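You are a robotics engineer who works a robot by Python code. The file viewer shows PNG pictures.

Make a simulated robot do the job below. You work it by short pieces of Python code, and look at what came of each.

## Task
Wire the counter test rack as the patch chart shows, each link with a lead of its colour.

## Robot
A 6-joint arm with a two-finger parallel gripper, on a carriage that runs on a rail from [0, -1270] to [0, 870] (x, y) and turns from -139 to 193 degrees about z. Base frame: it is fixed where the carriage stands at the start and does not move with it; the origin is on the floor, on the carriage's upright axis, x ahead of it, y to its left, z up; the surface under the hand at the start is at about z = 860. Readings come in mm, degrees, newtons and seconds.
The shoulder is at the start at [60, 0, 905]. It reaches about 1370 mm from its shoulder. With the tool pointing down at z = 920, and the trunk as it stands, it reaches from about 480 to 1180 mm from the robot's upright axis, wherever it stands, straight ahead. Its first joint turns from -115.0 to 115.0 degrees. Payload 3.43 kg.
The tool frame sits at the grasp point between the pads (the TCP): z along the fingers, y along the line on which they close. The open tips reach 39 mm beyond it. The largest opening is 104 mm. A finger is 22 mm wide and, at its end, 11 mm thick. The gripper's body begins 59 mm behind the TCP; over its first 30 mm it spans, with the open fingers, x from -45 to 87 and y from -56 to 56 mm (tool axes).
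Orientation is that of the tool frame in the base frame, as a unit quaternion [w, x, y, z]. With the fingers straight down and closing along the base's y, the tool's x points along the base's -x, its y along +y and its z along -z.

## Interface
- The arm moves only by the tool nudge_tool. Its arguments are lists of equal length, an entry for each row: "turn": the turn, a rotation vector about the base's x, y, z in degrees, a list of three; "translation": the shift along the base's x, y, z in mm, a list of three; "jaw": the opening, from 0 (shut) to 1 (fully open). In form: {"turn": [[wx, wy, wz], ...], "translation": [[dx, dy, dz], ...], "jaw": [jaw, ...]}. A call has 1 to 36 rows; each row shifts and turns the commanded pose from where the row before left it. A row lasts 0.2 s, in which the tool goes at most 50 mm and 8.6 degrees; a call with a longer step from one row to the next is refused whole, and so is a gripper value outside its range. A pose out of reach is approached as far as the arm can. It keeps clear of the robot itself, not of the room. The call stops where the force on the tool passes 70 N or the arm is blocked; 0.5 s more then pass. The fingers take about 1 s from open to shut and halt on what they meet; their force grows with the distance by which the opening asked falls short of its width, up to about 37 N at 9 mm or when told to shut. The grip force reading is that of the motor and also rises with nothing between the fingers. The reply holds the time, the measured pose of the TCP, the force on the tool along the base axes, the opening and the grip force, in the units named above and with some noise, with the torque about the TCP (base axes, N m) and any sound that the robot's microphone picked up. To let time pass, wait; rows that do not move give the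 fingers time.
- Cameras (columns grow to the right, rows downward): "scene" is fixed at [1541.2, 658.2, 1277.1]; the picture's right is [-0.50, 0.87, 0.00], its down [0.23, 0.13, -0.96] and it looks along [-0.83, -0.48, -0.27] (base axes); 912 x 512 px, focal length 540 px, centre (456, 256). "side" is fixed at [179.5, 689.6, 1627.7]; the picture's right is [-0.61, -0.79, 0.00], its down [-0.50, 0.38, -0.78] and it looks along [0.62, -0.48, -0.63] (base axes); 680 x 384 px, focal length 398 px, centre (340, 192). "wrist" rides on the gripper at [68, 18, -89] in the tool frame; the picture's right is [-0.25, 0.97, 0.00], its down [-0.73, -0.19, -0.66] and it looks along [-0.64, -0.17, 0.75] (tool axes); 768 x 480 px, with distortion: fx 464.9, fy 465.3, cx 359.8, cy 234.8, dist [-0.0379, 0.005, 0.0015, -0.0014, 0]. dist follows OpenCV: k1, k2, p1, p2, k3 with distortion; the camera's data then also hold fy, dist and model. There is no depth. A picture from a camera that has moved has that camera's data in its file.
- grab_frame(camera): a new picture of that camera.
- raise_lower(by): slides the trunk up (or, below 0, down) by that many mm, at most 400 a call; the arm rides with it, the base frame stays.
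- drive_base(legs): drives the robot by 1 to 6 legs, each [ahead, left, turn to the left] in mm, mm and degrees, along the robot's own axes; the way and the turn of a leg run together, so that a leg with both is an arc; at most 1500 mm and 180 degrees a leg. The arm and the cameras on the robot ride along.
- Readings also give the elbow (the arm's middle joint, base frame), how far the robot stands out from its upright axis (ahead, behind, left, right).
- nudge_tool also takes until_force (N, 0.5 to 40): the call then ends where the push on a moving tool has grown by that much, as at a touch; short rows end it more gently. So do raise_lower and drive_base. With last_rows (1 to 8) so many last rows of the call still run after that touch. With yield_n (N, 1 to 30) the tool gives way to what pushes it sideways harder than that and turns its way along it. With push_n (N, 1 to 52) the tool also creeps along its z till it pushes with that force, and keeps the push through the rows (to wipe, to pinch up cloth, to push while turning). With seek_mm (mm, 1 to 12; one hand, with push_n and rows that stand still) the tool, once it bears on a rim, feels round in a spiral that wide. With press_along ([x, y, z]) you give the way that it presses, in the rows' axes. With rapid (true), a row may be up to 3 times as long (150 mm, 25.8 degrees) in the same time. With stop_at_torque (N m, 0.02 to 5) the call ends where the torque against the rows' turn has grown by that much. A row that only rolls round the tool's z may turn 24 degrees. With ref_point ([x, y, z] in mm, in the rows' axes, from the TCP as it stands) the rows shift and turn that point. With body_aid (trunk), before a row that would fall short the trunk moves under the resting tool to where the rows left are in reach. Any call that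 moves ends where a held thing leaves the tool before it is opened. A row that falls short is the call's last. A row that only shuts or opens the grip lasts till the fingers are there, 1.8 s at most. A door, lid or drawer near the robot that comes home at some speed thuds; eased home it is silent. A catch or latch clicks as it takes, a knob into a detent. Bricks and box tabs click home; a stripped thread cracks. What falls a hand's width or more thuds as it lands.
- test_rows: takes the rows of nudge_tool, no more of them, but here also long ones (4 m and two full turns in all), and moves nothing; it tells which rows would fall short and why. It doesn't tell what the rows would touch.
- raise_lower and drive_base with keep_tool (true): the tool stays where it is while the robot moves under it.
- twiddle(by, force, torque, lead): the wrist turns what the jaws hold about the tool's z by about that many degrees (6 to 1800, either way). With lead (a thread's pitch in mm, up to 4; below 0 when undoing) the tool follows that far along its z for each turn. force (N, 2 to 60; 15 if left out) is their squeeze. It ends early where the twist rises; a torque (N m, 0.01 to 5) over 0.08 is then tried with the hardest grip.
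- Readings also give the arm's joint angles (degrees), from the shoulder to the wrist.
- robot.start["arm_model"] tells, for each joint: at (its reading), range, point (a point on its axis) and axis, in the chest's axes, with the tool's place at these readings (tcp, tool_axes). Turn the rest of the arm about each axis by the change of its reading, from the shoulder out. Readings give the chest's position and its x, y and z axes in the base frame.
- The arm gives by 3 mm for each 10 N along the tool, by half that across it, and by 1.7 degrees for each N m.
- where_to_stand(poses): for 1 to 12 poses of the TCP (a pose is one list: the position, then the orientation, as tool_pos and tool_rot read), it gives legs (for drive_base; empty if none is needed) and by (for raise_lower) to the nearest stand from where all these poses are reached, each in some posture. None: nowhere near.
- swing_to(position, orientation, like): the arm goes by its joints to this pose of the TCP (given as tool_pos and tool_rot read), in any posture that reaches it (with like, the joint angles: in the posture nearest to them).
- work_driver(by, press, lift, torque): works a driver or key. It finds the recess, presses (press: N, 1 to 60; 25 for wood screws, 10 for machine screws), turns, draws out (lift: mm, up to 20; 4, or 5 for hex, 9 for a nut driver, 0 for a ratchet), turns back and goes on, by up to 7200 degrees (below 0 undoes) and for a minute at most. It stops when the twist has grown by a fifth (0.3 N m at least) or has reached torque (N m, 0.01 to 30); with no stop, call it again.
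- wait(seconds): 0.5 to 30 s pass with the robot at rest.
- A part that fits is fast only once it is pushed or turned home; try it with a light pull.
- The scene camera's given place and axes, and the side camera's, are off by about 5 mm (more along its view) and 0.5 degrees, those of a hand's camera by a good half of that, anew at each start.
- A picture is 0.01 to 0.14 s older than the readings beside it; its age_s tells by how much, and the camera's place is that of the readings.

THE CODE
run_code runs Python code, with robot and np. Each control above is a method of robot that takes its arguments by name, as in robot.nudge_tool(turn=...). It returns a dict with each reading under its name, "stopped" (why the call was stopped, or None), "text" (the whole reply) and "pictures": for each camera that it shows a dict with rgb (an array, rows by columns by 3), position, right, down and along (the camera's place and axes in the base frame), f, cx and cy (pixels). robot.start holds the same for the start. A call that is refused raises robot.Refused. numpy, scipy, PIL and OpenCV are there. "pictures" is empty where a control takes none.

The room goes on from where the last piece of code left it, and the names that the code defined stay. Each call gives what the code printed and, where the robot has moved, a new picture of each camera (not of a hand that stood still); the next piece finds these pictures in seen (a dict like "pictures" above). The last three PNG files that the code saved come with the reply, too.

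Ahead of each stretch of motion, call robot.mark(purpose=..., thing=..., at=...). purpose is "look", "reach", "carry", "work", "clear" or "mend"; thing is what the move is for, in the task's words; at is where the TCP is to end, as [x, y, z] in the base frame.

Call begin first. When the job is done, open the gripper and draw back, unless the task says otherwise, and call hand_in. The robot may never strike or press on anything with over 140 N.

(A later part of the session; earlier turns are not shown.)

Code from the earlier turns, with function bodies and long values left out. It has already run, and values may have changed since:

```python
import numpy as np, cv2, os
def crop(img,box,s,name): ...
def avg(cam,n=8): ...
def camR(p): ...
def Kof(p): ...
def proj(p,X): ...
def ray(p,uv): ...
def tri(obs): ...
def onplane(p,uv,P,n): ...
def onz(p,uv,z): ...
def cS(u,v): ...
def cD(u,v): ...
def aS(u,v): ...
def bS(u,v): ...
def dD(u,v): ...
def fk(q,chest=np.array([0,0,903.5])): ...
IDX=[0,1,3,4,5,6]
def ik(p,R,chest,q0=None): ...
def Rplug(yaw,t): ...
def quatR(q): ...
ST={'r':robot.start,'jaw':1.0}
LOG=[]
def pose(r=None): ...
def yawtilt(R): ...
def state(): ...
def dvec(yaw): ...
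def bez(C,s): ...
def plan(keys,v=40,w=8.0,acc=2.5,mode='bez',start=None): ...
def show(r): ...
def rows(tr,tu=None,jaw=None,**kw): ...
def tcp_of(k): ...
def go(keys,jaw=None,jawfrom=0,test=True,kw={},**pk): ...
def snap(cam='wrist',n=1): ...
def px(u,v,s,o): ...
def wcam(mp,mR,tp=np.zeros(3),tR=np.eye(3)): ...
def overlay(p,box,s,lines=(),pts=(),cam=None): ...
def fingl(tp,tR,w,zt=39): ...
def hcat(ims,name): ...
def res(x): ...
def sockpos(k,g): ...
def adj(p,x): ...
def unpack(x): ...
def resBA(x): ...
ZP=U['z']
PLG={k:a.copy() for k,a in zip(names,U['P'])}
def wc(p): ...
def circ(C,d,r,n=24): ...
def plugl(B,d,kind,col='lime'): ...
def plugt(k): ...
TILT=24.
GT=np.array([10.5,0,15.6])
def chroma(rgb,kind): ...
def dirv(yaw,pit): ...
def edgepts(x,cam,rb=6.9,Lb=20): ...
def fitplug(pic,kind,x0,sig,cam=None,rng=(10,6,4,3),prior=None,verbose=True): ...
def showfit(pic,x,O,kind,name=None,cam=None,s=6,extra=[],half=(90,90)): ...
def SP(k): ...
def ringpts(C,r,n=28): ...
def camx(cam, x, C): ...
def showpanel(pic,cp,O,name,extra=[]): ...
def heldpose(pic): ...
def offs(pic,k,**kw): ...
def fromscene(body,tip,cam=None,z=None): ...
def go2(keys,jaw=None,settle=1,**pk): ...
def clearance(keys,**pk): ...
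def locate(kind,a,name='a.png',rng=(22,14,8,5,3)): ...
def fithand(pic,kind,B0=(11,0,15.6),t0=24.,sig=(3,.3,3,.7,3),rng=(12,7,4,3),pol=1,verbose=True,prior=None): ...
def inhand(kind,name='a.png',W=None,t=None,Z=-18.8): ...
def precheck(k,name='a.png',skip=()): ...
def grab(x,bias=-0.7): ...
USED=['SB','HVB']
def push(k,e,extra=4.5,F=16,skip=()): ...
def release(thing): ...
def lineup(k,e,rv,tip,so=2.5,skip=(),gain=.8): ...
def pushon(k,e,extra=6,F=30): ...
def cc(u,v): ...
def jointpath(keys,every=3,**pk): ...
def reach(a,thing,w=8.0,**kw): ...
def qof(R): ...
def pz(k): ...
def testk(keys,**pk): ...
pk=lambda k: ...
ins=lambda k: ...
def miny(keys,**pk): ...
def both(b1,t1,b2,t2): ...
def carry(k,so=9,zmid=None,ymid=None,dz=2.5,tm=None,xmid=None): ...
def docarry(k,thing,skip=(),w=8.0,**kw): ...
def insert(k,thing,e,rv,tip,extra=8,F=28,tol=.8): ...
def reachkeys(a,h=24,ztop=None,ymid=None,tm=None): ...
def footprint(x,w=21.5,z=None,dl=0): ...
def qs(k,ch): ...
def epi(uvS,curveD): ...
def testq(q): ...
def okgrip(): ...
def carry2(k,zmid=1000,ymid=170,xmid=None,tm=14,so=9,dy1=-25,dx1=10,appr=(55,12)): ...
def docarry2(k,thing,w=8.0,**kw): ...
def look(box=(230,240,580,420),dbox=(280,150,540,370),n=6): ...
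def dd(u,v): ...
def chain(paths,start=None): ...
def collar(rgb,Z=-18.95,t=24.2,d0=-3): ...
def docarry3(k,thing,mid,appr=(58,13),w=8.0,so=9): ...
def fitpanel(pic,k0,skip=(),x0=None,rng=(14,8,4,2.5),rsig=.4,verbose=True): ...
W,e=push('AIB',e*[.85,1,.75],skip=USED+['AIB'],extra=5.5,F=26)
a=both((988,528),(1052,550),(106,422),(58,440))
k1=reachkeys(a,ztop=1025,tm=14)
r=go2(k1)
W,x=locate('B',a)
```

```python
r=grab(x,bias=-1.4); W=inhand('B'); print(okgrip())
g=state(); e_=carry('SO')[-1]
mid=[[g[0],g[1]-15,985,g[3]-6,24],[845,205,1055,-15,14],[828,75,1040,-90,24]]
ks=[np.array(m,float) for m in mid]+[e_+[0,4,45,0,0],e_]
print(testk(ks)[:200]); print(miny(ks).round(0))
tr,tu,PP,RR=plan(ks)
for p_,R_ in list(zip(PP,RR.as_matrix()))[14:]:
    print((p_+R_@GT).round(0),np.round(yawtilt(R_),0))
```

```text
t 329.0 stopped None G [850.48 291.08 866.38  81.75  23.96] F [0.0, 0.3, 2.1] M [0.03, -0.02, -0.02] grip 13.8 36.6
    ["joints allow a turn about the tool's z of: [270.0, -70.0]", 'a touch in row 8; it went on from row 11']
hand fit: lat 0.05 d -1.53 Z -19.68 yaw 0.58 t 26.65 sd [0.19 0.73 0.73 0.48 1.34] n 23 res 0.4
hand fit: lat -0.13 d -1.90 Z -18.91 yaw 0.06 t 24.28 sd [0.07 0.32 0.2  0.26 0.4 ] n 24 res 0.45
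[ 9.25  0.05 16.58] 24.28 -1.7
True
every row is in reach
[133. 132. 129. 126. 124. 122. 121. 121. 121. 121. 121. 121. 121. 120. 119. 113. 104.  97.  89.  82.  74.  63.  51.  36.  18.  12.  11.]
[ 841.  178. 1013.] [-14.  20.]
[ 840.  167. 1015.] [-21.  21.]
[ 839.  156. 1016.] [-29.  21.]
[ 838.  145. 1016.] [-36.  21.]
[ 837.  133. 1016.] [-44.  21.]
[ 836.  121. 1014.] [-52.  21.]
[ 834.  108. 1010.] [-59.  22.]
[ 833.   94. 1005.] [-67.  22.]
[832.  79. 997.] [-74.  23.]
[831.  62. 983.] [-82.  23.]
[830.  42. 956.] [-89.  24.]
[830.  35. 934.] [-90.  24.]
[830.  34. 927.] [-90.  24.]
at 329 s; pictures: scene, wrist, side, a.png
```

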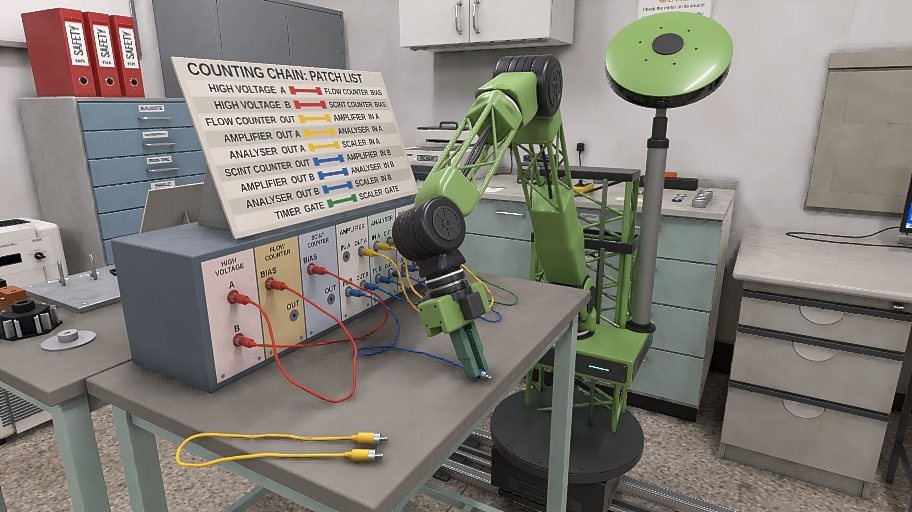

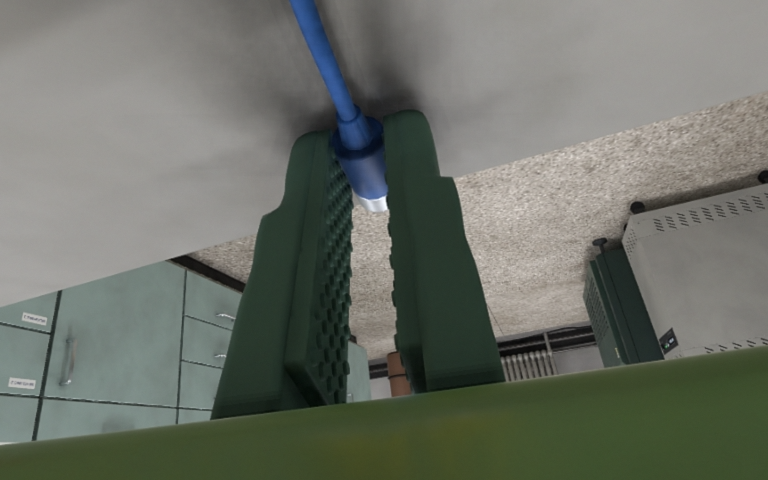

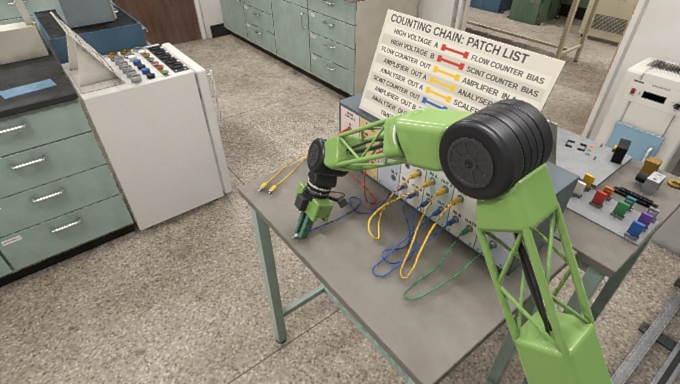

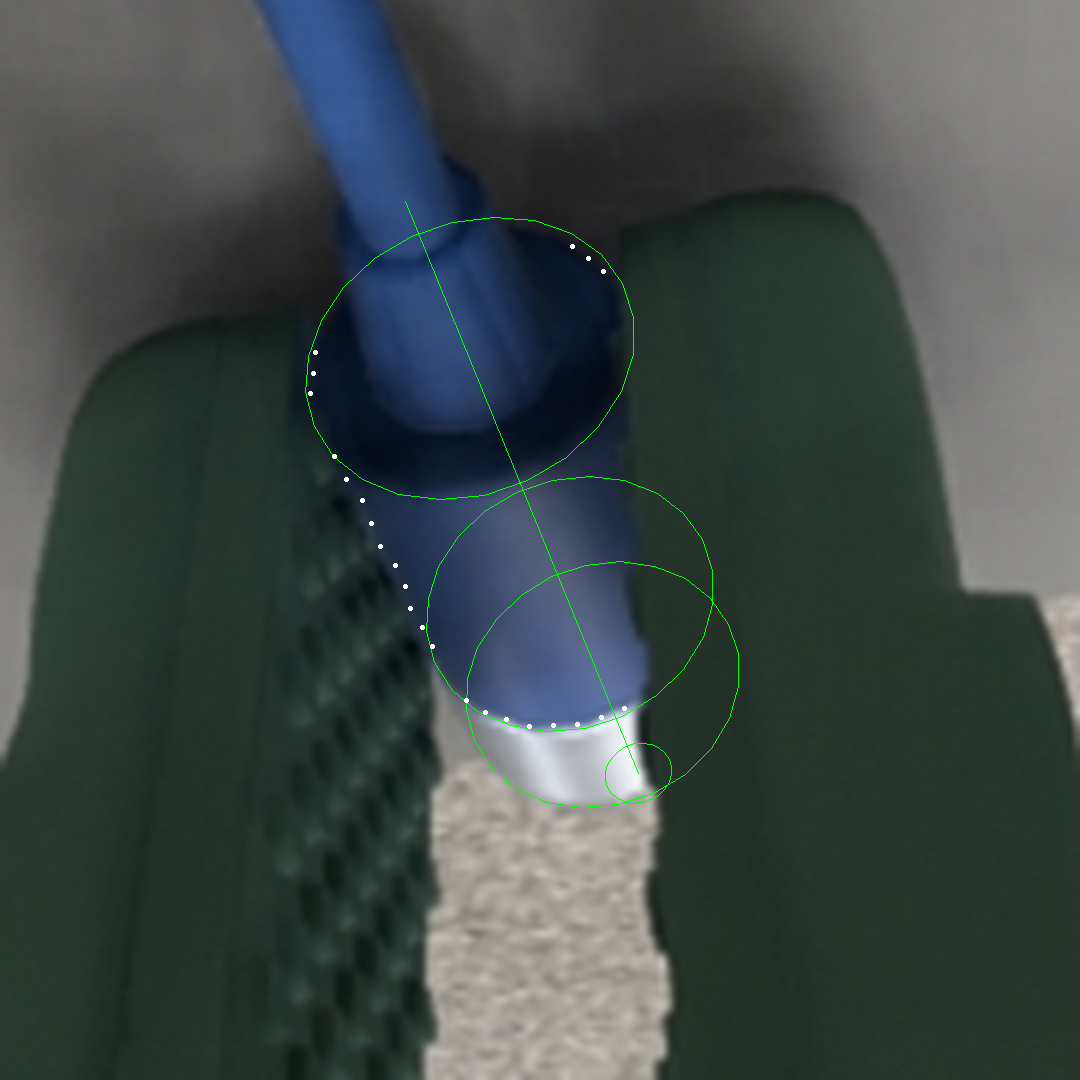

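```python
W,e,rv,tip=docarry3('SO','blue lead, second plug',mid,appr=(4,45))
```

```text
[133. 132. 129. 126. 124. 122. 121. 121. 121. 121. 121. 121. 121. 120. 119. 113. 104.  97.  89.  82.  74.  63.  51.  36.  18.  12.  11.]
26 rows; test: every row is in reach
t 334.9 stopped None G [830.75  34.69 926.57 -89.67  24.16] F [0.1, 0.3, -0.4] M [0.0, 0.0, 0.02] grip 13.8 37.0
    ['mean force: [-0.08, 0.07, -0.35]', "joints allow a turn about the tool's z of: [70.0, -270.0]"]
cmd [829.91  33.66 926.57 -90.    24.28]
panel [ 0.46  0.7   1.01  0.06 -0.1  -0.16] sd [0.04 0.05 0.03] FO:28/0.13 SO:9/0.24 AOB:18/0.13 NIB:19/0.13 s1-:14/0.19 s2+:14/0.13 s3-:14/0.19 s3+:14/0.25 s4+:14/0.07
tip to socket [-0.61 -9.34 -1.41] turn [-0.05  0.   -0.49]
cam in tool [ 67.7   17.29 -88.04]
at 335 s; pictures: scene, wrist, side, a.png, b.png
```

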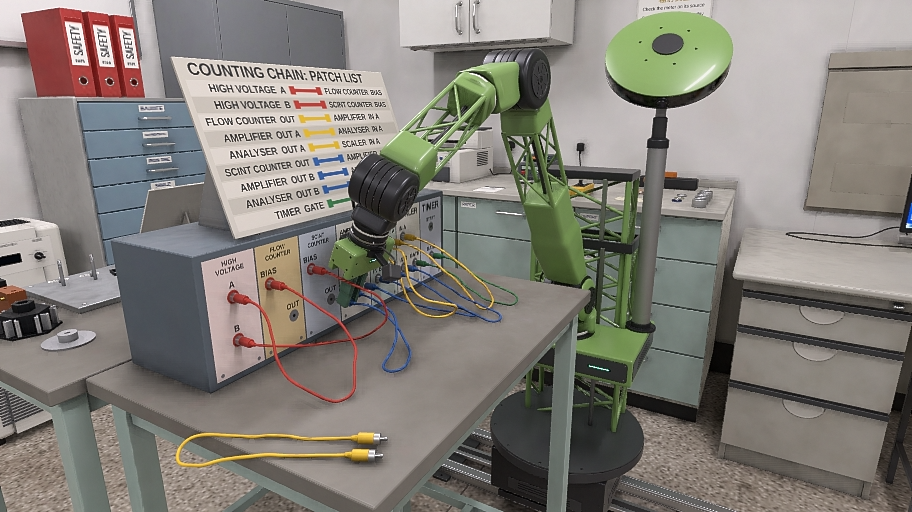

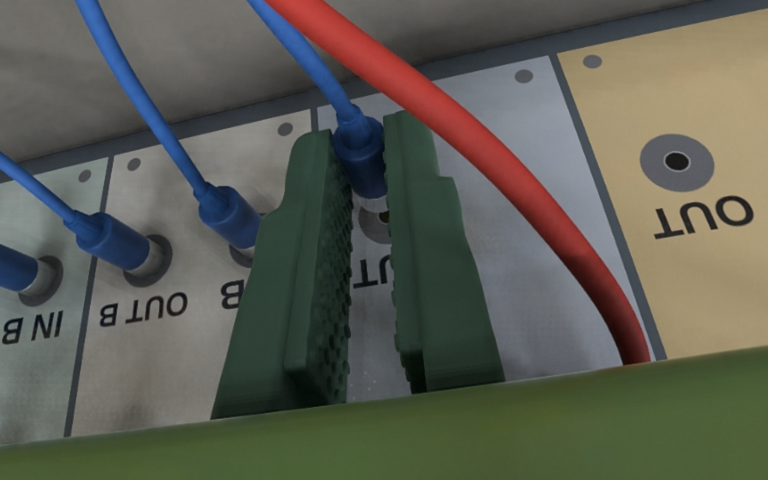

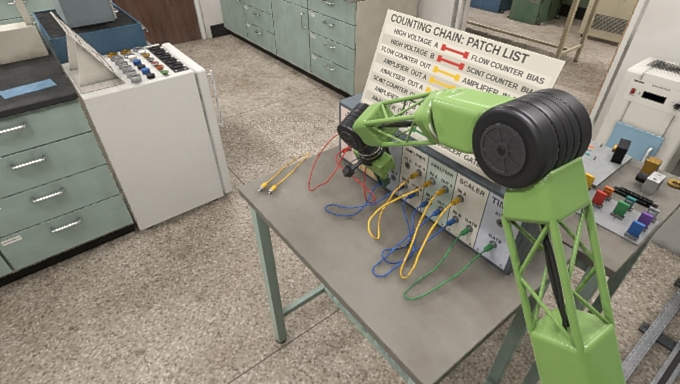

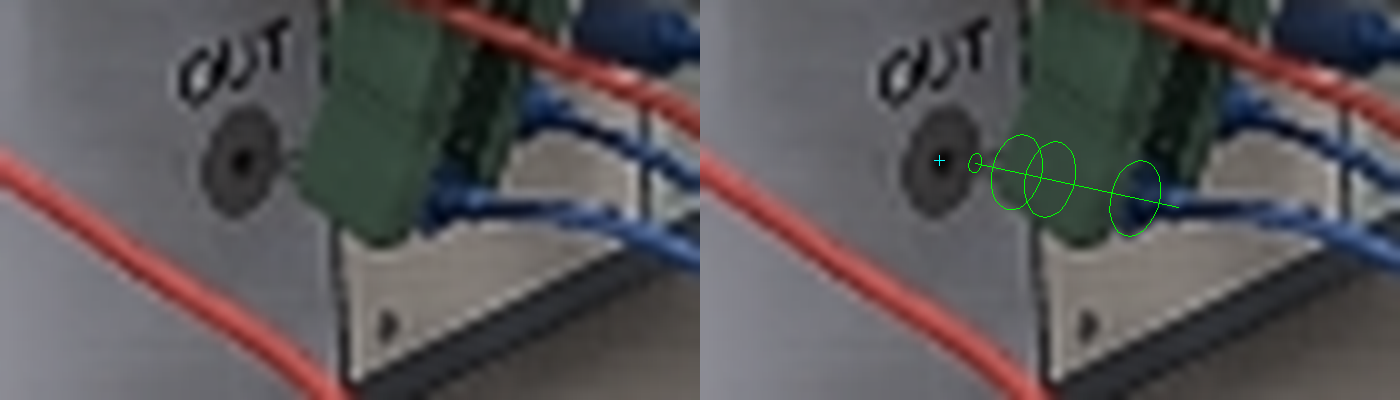

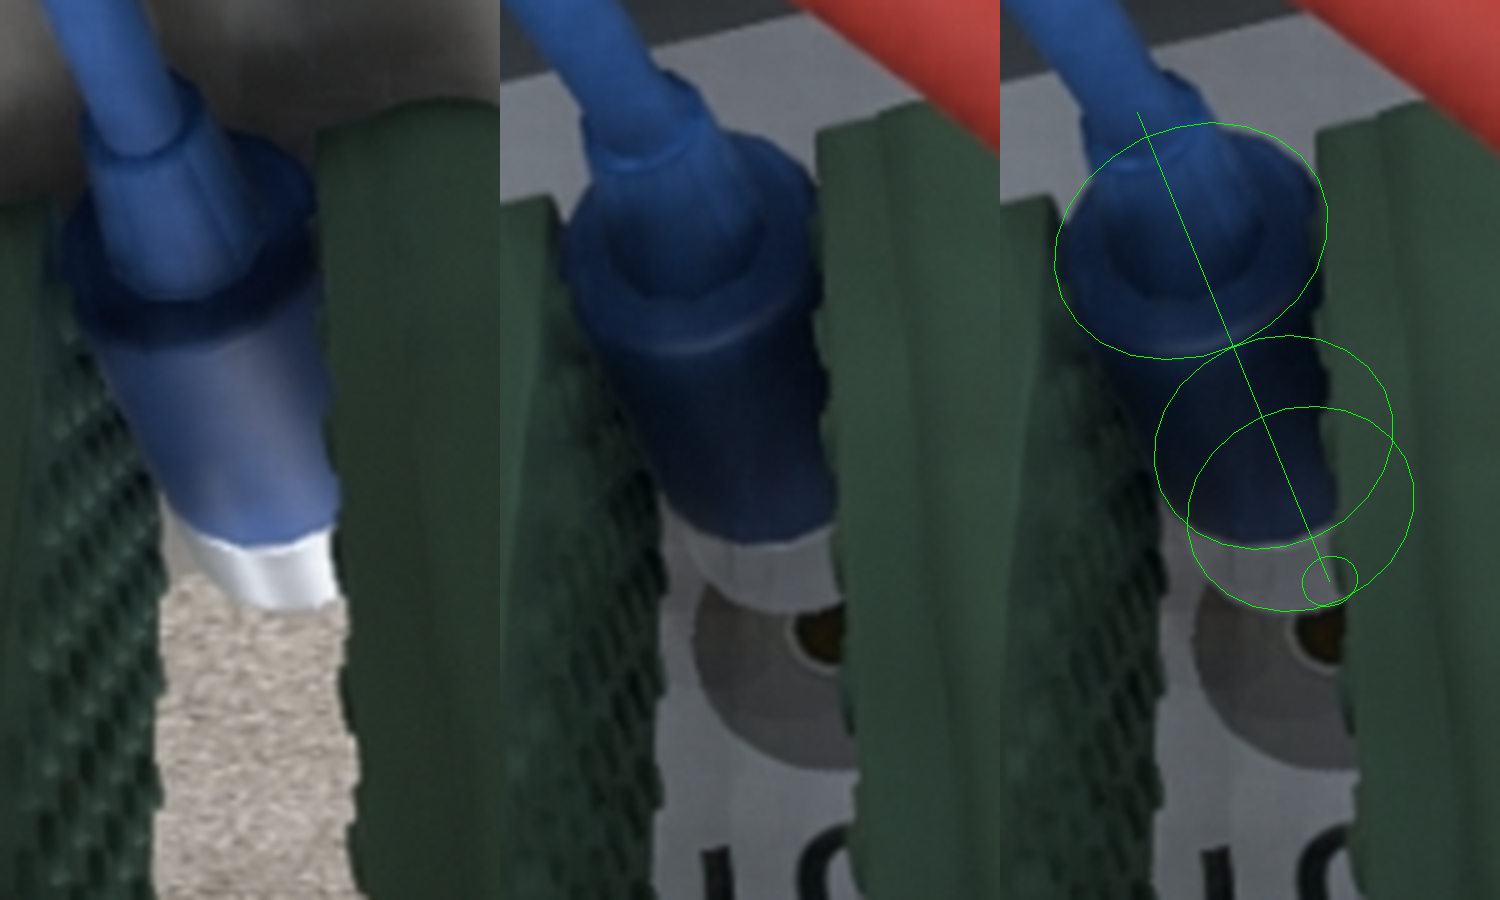

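```python
W,e,rv,tip=insert('SO','blue lead, second plug',e*[1,1,.75],rv,tip,extra=6,F=26)
```

```text
t 335.8 stopped None G [831.05  28.49 927.47 -89.67  24.16] F [-0.1, 1.3, -1.0] M [0.0, 0.03, 0.05] grip 13.8 36.9
    ['mean force: [0.07, 0.38, -0.27]', "joints allow a turn about the tool's z of: [70.0, -270.0]"]
panel [ 0.44  0.6   1.44  0.07 -0.11 -0.18] sd [0.04 0.04 0.03] FO:28/0.19 SO:7/0.11 AOA:5/0.60 AIB:8/0.12 AOB:18/0.25 NIB:19/0.13 s1-:14/0.13 s2+:14/0.31 s3-:14/0.13 s3+:14/0.13 s4+:14/0.12
tip to socket [-0.92 -3.24 -1.88] turn [-0.04  0.   -0.51]
   asked [-0.49 -5.84 -0.85] got [ 0.32 -6.1   0.82]
NOT CENTRED
at 336 s; pictures: scene, wrist, side
```

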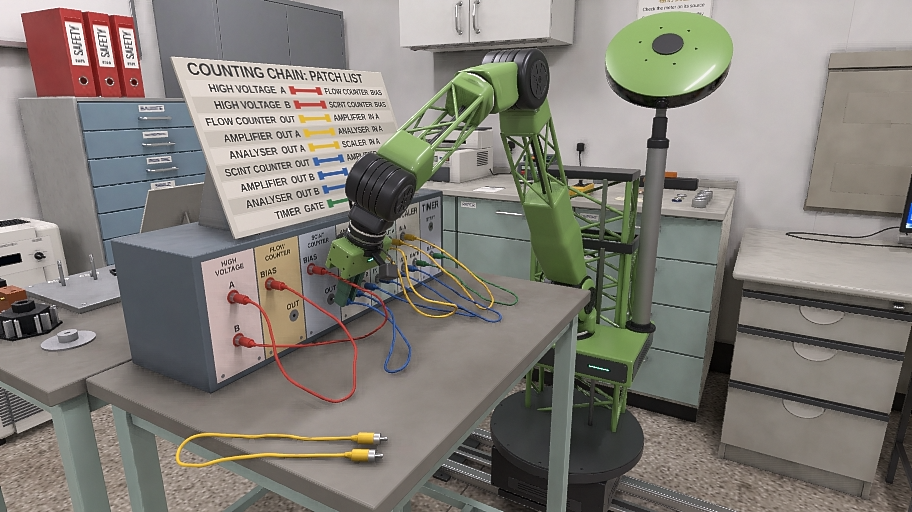

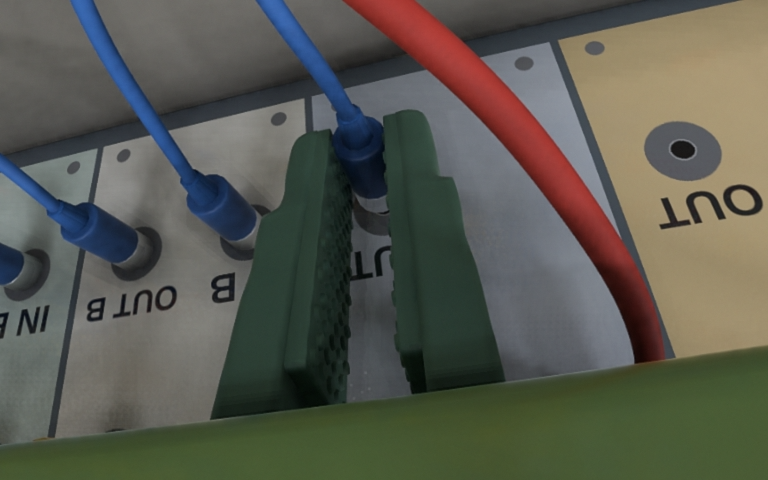

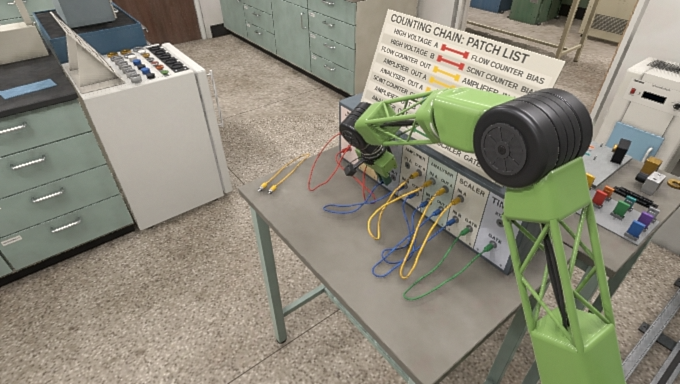

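```python
W,e,rv,tip=lineup('SO',e,rv*0,tip,so=2.7,skip=USED,gain=.75)
if np.hypot(e[0],e[2])<1.4: W,e=push('SO',e*[.7,1,.7],skip=USED+['SO'],extra=6,F=26)
```

```text
t 336.7 stopped None G [829.15  27.29 927.07 -89.67  24.16] F [0.4, -0.3, -0.8] M [0.0, 0.0, -0.03] grip 13.8 36.8
    ['mean force: [-0.3, -0.01, -0.47]', "joints allow a turn about the tool's z of: [70.0, -270.0]"]
panel [-0.51 -0.09  2.08  0.08 -0.11 -0.18] sd [0.04 0.04 0.03] FO:28/0.13 SO:8/0.12 AIB:8/0.26 AOB:18/0.19 NIB:19/0.14 s1-:14/0.19 s2+:14/0.25 s3-:14/0.13 s3+:14/0.13 s4+:14/0.12
tip to socket [ 0.03 -2.73 -0.84] turn [-0.04  0.   -0.51]
   asked [-0.69 -0.54 -1.41] got [-0.95 -0.5  -1.04]
t 338.6 stopped None G [828.74  14.35 925.5  -89.66  23.67] F [-4.2, 18.0, -1.9] M [0.36, 0.08, -0.17] grip 13.8 36.6
    ["joints allow a turn about the tool's z of: [70.0, -260.0]", 'heard: snap']
panel [-1.08  0.02  1.55 -0.02  0.05  0.04] sd [0.04 0.04 0.03] FO:23/0.23 SO:5/0.13 AIB:14/0.12 AOB:18/0.13 NIB:12/0.11 s1-:5/0.12 s2+:10/0.13 s3-:14/0.12 s3+:14/0.12 s4+:14/0.18
tip to socket [-0.14 10.32  0.54] turn [-0.63 -0.   -0.3 ]
overshoot 5.680061666165001
at 339 s; pictures: scene, wrist, side, b.png
```

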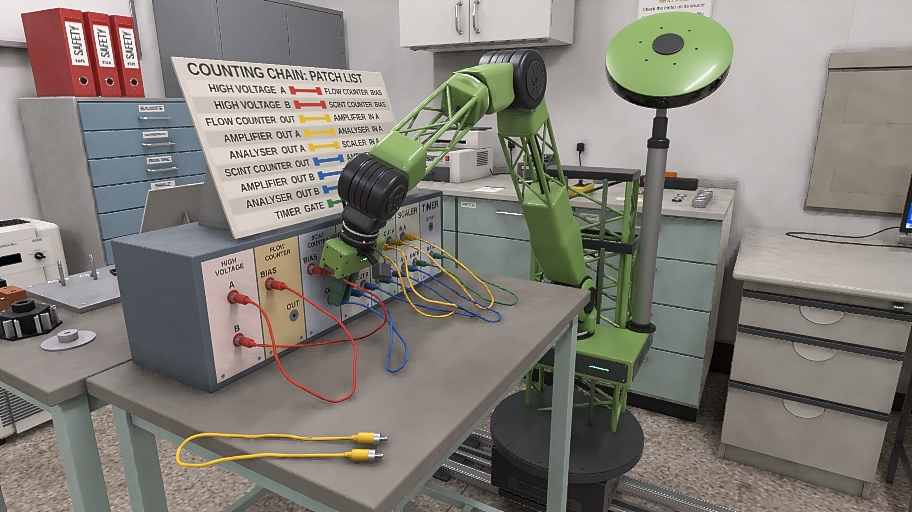

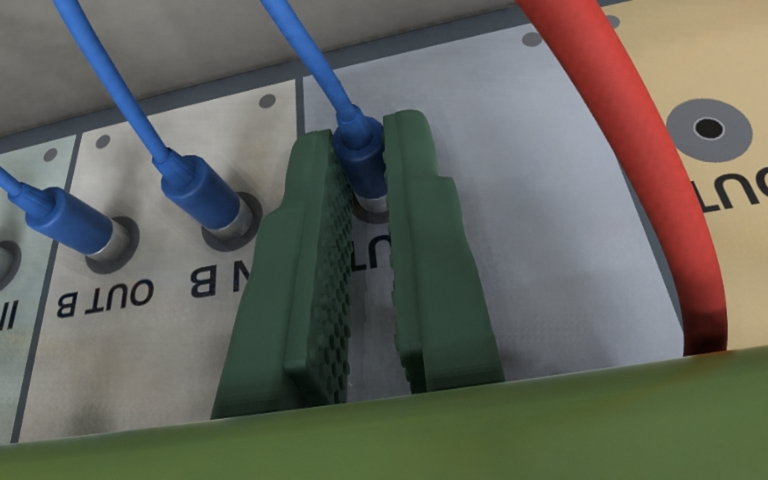

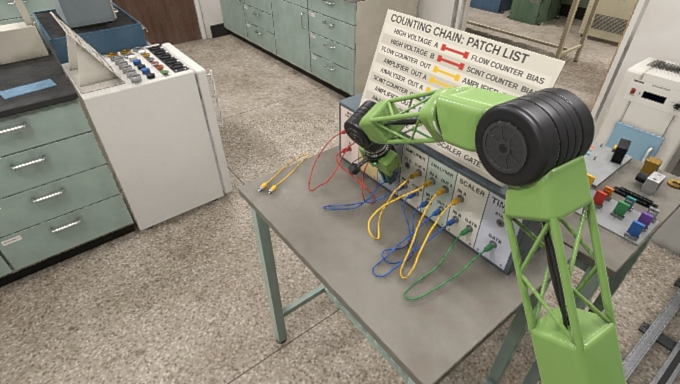

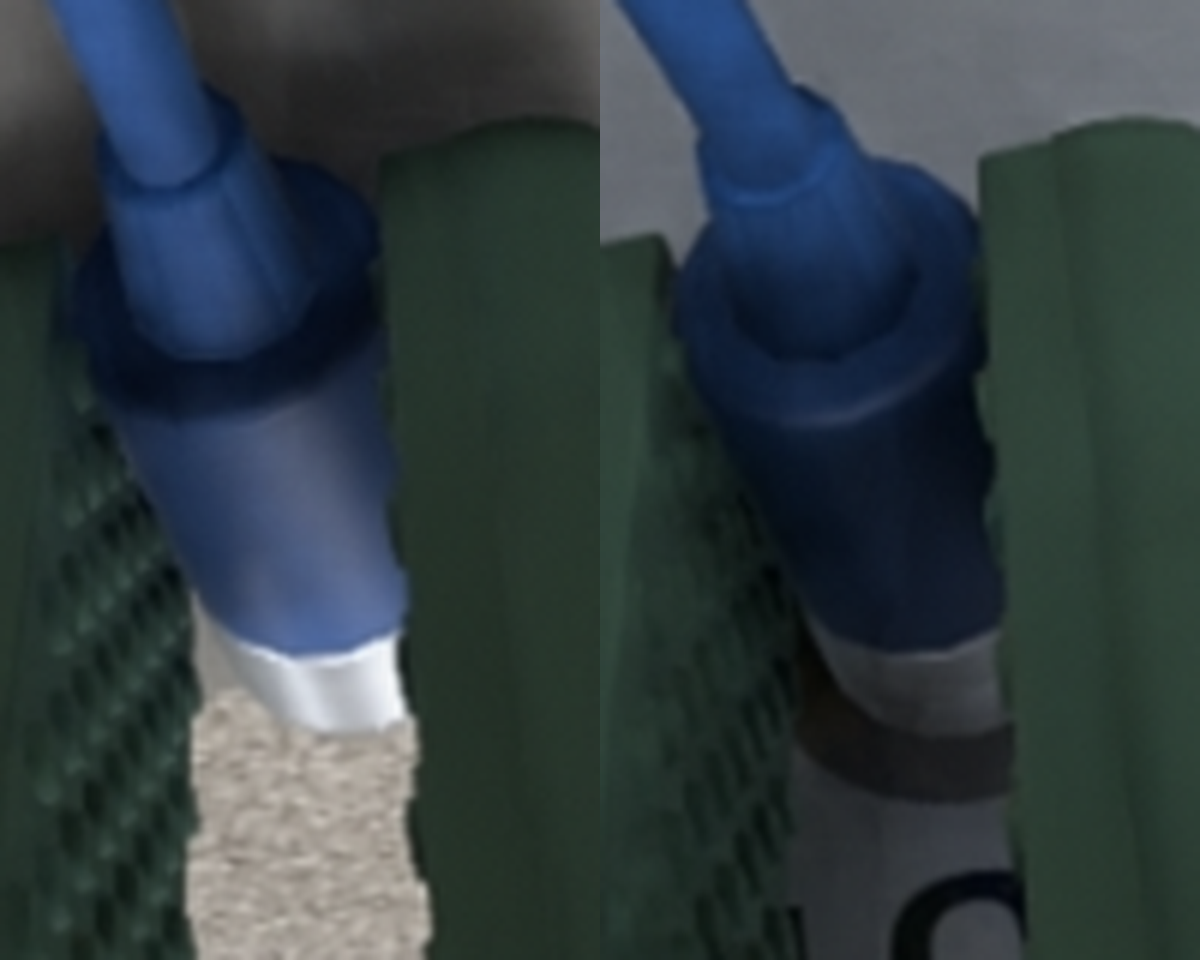

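```python
USED.append('SO'); r=release('blue lead, second plug')
print(robot.start['arm_model'])
S=snap('scene',8); D=snap('side',8)
overlay(S,(160,250,480,490),4).save('c.png'); overlay(D,(235,110,415,250),7).save('d.png')
```

```text
t 339.7 stopped None G [830.85  15.19 926.37 -89.67  24.16] F [-0.2, -0.8, -0.9] M [0.02, -0.01, 0.0] grip 21.1 0.0
    ["joints allow a turn about the tool's z of: [70.0, -260.0]"]
{'at': [-12.81, 41.91, 0.0, 33.35, 0.0, 104.75, 12.81], 'range': [[-112.0, 112.0], [-18.0, 155.0], [0.0, 0.0], [2.0, 147.0], [-164.0, 164.0], [-115.0, 115.0], [-172.0, 172.0]], 'point': [[60.0, 0.0, -100.0], [60.0, 0.0, 0.0], [194.8, 30.7, 154.1], [543.1, 109.8, 482.5], [670.4, 138.8, 564.9], [965.3, 205.8, 644.5], [965.3, 205.8, 574.5]], 'axis': [[0.0, 0.0, -1.0], [-0.2217, 0.9751, 0.0], [0.0, 0.0, 0.0], [-0.2217, 0.9751, 0.0], [0.943, 0.2144, 0.2545], [-0.2217, 0.9751, -0.0001], [0.0, -0.0001, -1.0]], 'slides': [False, False, False, False, False, False, False], 'tcp': [965.3, 205.8, 430.0], 'tool_axes': [[-1.0, 0.0001, 0.0], [0.0001, 1.0, -0.0001], [0.0, -0.0001, -1.0]]}
at 340 s; pictures: scene, wrist, side, c.png, d.png
```

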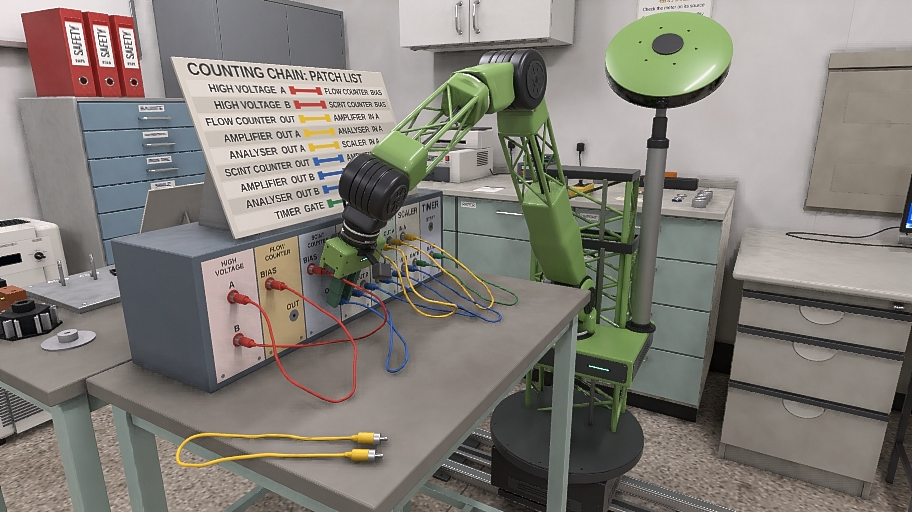

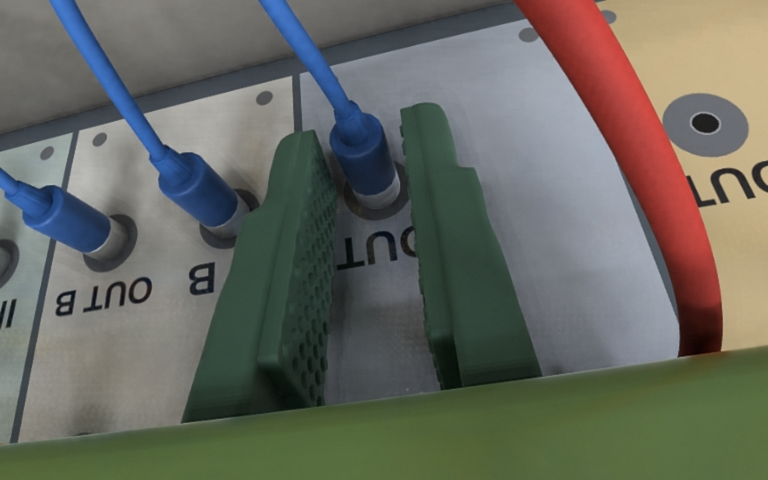

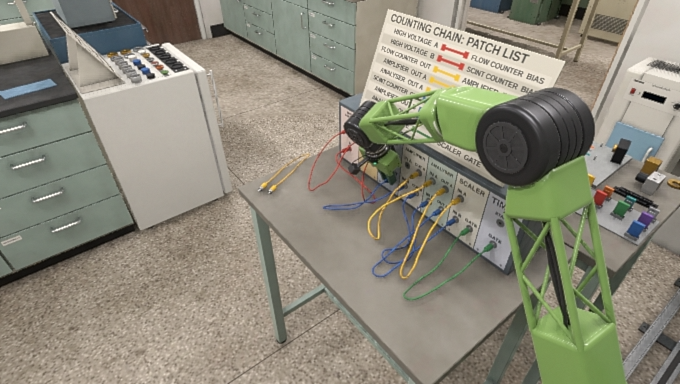

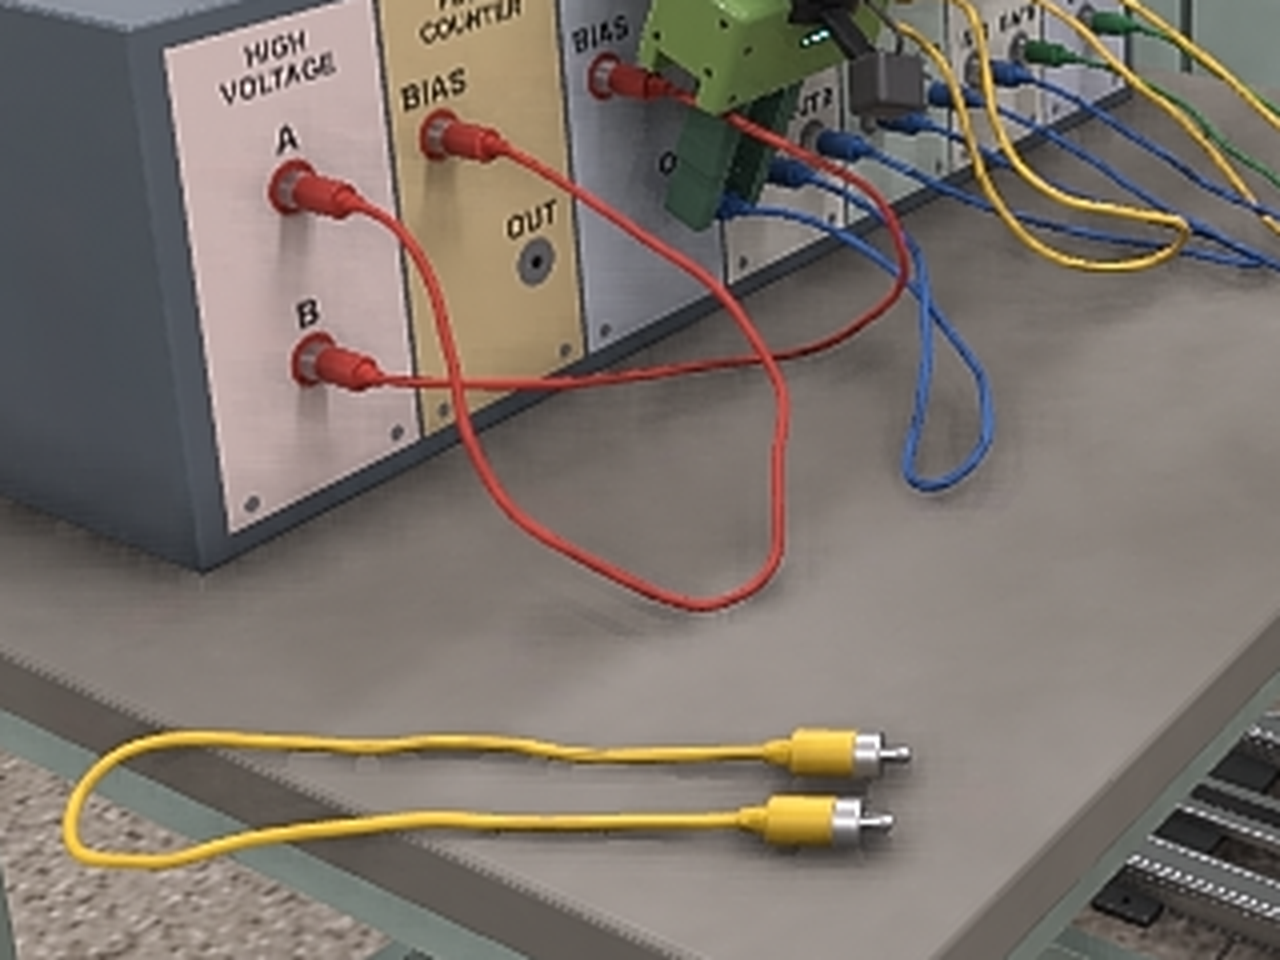

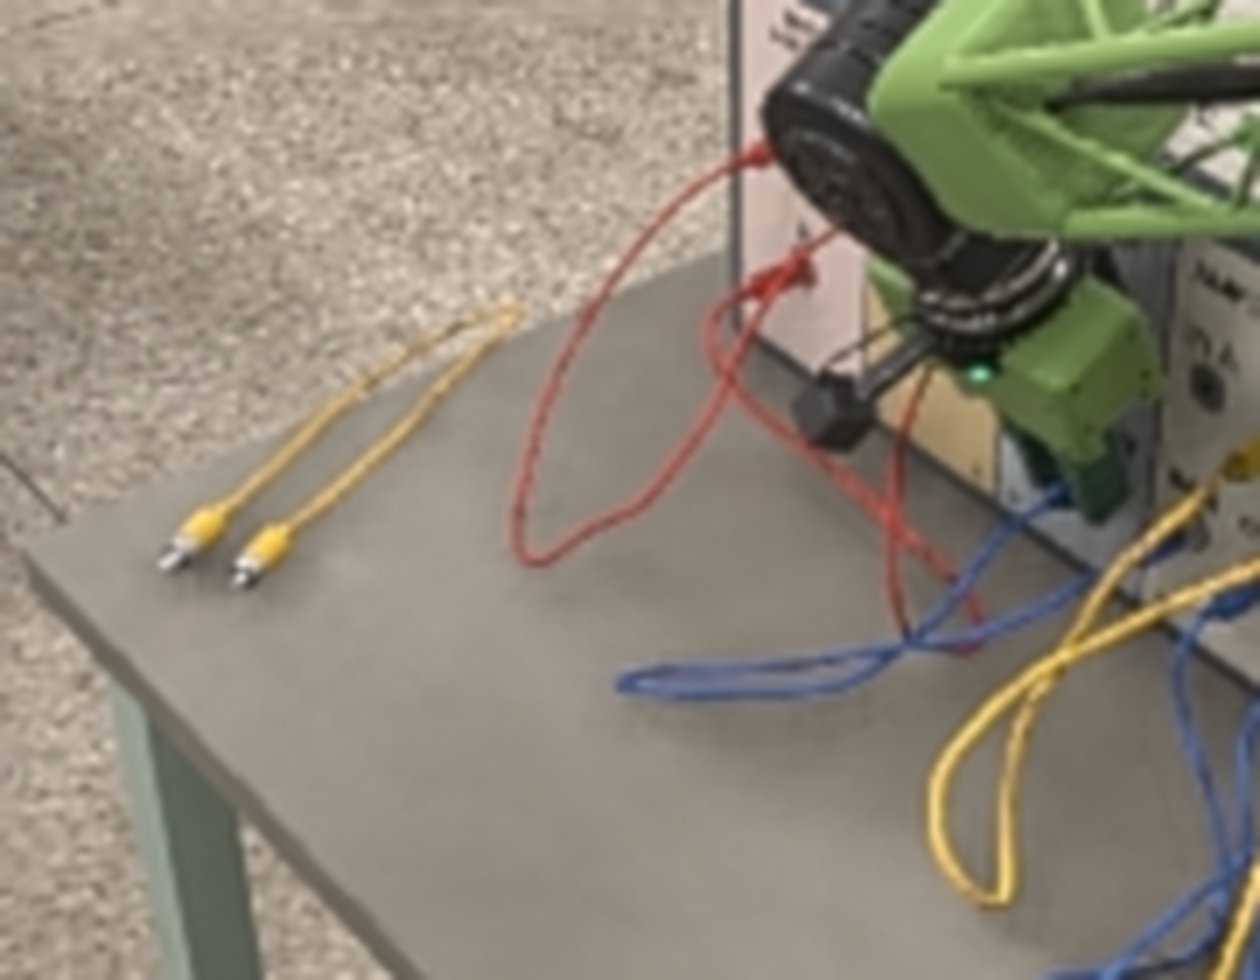

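```python
def jp(keys,start,ch,every=3,q=None):
    tr,tu,PP,RR=plan(keys,start=start); ch=np.array(ch,float); Q=[]
    az=np.degrees(np.arctan2(PP[0][1]-ch[1],PP[0][0])); q=np.array([-az,35,0,90,30*np.sign(start[3]),55,np.clip(az-start[3],-160,160)]) if q is None else q
    for p,R in zip(PP,RR):
        q,er=ik(p,R.as_matrix(),ch,q); Q.append(np.r_[q[IDX],er])
    Q=np.array(Q); th=np.radians(Q[:,1]+3.8); cl=(859-ch[2])*-np.sin(th)+310*np.cos(th); 
    return Q,cl
a1=PLG['Y1a']; b1=PLG['Y1b']
for dz in(0,100,150,200,270):
    ch=[1,188,724+dz]
    print('dz',dz,qs([a1[0],a1[1],866,a1[2],24],ch),qs([b1[0],b1[1],866,b1[2],24],ch))
    for tm in(14,0):
        Q,cl=jp([[1075,255,975,108,24],[1000,230,1060,-5,tm],[925,75,1040,-90,24],[922,36,972,-90,24],[922,32,927,-90,24]],[b1[0],b1[1],866,b1[2],24],ch)
        print('   tm',tm,'min j6',Q[:,4].min().round(0),'max step',np.abs(np.diff(Q[:,:6],axis=0)).max(0).round(0),'edge clearance',cl.min().round(0),'err',Q[:,6].max().round(1))
```

```text
dz 0 ([0, 62, 25, 22, 104, -114], 0) ([1, 55, 40, 21, 96, -118], 0)
   tm 14 min j6 57.0 max step [1. 2. 3. 3. 4. 9.] edge clearance 42.0 err 0.0
   tm 0 min j6 64.0 max step [1. 2. 3. 2. 4. 8.] edge clearance 42.0 err 0.0
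dz 100 ([0, 61, 39, 21, 91, -119], 0) ([1, 57, 49, 21, 86, -122], 0)
   tm 14 min j6 46.0 max step [ 1.  2.  3.  4.  4. 10.] edge clearance 122.0 err 0.0
   tm 0 min j6 53.0 max step [1. 2. 3. 3. 4. 9.] edge clearance 122.0 err 0.0
dz 150 ([0, 62, 43, 21, 86, -121], 0) ([1, 58, 53, 21, 82, -123], 0)
   tm 14 min j6 41.0 max step [ 1.  2.  3.  4.  4. 11.] edge clearance 159.0 err 0.0
   tm 0 min j6 48.0 max step [1. 2. 3. 3. 4. 9.] edge clearance 159.0 err 0.0
dz 200 ([0, 63, 46, 21, 82, -122], 0) ([1, 60, 55, 22, 78, -125], 0)
   tm 14 min j6 36.0 max step [ 1.  2.  3.  5.  4. 11.] edge clearance 196.0 err 0.0
   tm 0 min j6 43.0 max step [ 1.  3.  3.  3.  4. 10.] edge clearance 196.0 err 0.0
dz 270 ([0, 66, 49, 22, 78, -124], 0) ([1, 63, 57, 22, 73, -127], 0)
   tm 14 min j6 29.0 max step [ 1.  3.  3.  6.  4. 12.] edge clearance 247.0 err 0.0
   tm 0 min j6 36.0 max step [ 1.  3.  3.  4.  4. 10.] edge clearance 247.0 err 0.0
at 340 s; pictures: none, as the robot has not moved
```

```python
robot.mark(purpose='clear',thing='blue lead, second plug',at=(pose()[0]+[0,14,166]).round(1).tolist())
r=rows([[0,5,7],[0,9,9]])
r=robot.raise_lower(by=150); ST['r']=r; LOG.append(r); show(r); print(r['text'])
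a=b1.copy(); g=state(); e_=reachkeys(a)[-1]
k1=[np.r_[g[0]+30,g[1]+90,g[2]+5,g[3]+15,18],np.r_[1040,250,1040,70,10],np.r_[e_[0]+4,e_[1]-8,950,a[2],24],e_]
print(miny(k1).round(0)); print(testk(k1)[:300]); jointpath(k1)
```

```text
t 340.4 stopped None G [828.48  29.47 945.96 -89.66  24.24] F [-0.3, -0.2, -0.5] M [0.0, 0.0, 0.01] grip 21.1 0.0
    ["joints allow a turn about the tool's z of: [70.0, -260.0]"]
t 342.8 stopped None G [ 828.05   30.89 1091.67  -89.67   24.16] F [-0.7, -0.3, 0.0] M [0.02, -0.02, -0.02] grip 21.1 0.1
time: 342.8
tool_pos: [828.2, 27.7, 1110.2]
tool_rot: [0.146, 0.689, 0.694, -0.15]
wrist_force: [-0.7, -0.3, 0.0]
moment: [0.02, -0.02, -0.02]
grip_width: 21.1
grip_force: 0.1
joint angles: [5.9, 25.8, 0.0, 91.1, -27.1, 63.5, 96.4]
elbow: [397.9, 157.3, 1472.8]
trunk travel left (down, up): [-489.0, 501.0]
robot x, y, heading: [1.1, 187.5, 0.3]
stands out: [887.0, 275.0, 912.0, 1689.0]
chest position: [0.1, 188.7, 872.9]
chest axes: [[1.0, 0.0057, 0.0001], [-0.0057, 1.0, 0.0], [-0.0001, 0.0, 1.0]]
[ 8. 14. 27. 42. 52. 61. 68. 73. 79. 84. 91. 93. 93. 93. 92. 92. 91. 90. 90. 89. 89. 89. 89. 90. 91. 92. 94. 96. 98. 99.]
every row is in reach
0 [ 828.   31. 1092.] -90.0 [  5.  26.  91. -27.  63.  97.] 0.0 wrist [ 829.  115. 1305.]
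3 [ 849.   71. 1090.] -76.0 [  3.  26.  91. -24.  59.  84.] 0.0 wrist [ 833.  143. 1307.]
6 [ 881.  109. 1081.] -52.0 [  2.  27.  90. -19.  52.  60.] 0.0 wrist [ 842.  161. 1302.]
9 [ 912.  138. 1070.] -28.0 [  2.  28.  89. -11.  48.  33.] 0.0 wrist [ 860.  168. 1292.]
12 [ 942.  163. 1057.] -5.0 [ 1. 31. 86. -1. 47.  4.] 0.0 wrist [ 885.  168. 1279.]
15 [ 971.  185. 1041.] 19.0 [  1.  34.  82.   8.  49. -25.] 0.0 wrist [ 918.  167. 1264.]
18 [1000.  204. 1022.] 43.0 [  2.  38.  76.  15.  54. -52.] 0.0 wrist [ 958.  165. 1245.]
21 [1028.  221.  999.] 66.0 [  1.  42.  70.  19.  62. -76.] 0.0 wrist [1003.  164. 1221.]
24 [1054.  234.  970.] 90.0 [  1.  48.  61.  21.  72. -98.] 0.0 wrist [1055.  166. 1189.]
27 [1079.  245.  920.] 113.0 [   1.   56.   51.   21.   84. -119.] 0.0 wrist [1111.  171. 1135.]
29 [1081.  248.  890.] 117.0 [   1.   58.   50.   21.   84. -123.] 0.0 wrist [1120.  174. 1104.]
at 343 s; pictures: scene, wrist, side
```

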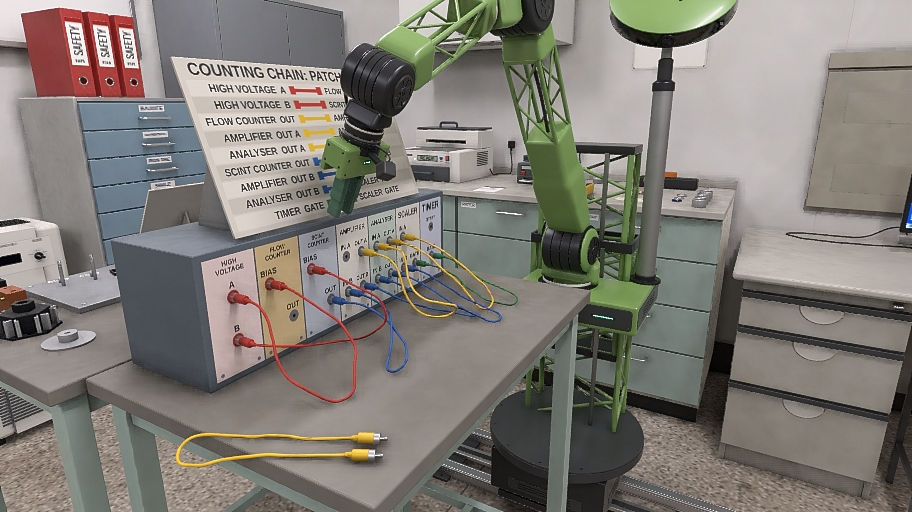

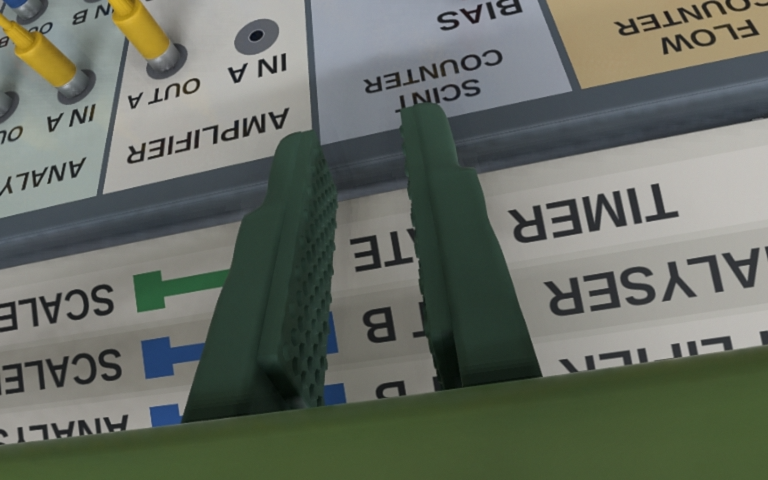

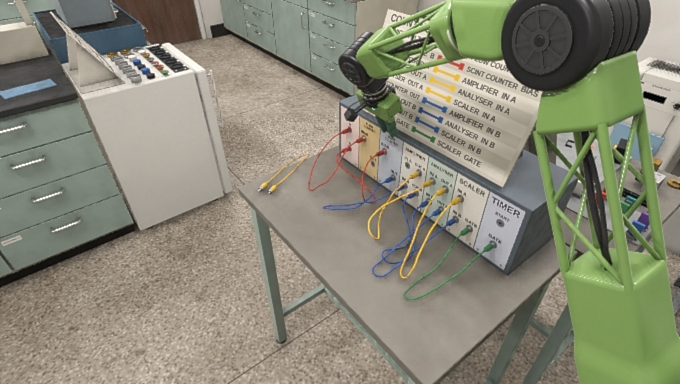

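```python
robot.mark(purpose='reach',thing='last yellow lead, first plug',at=tcp_of([a[0],a[1],ZP,a[2],TILT]))
r=go2(k1); assert r is not None
W,x=locate('Y',a)
overlay(W,(200,0,500,260),4,footprint(x),cam=wc(W)).save('b.png')
```

```text
29 rows; test: every row is in reach
t 349.2 stopped None G [1082.12  246.04  890.27  117.57   24.18] F [-0.3, 0.3, 0.1] M [0.01, 0.03, 0.01] grip 21.1 0.0
    ["joints allow a turn about the tool's z of: [290.0, -50.0]"]
fit [1077.8   251.68  866.82  117.29    0.92] sd [0.18 0.45 0.41 0.27 0.34] n 52 of 52 med res 0.235
at 349 s; pictures: scene, wrist, side, a.png, b.png
```

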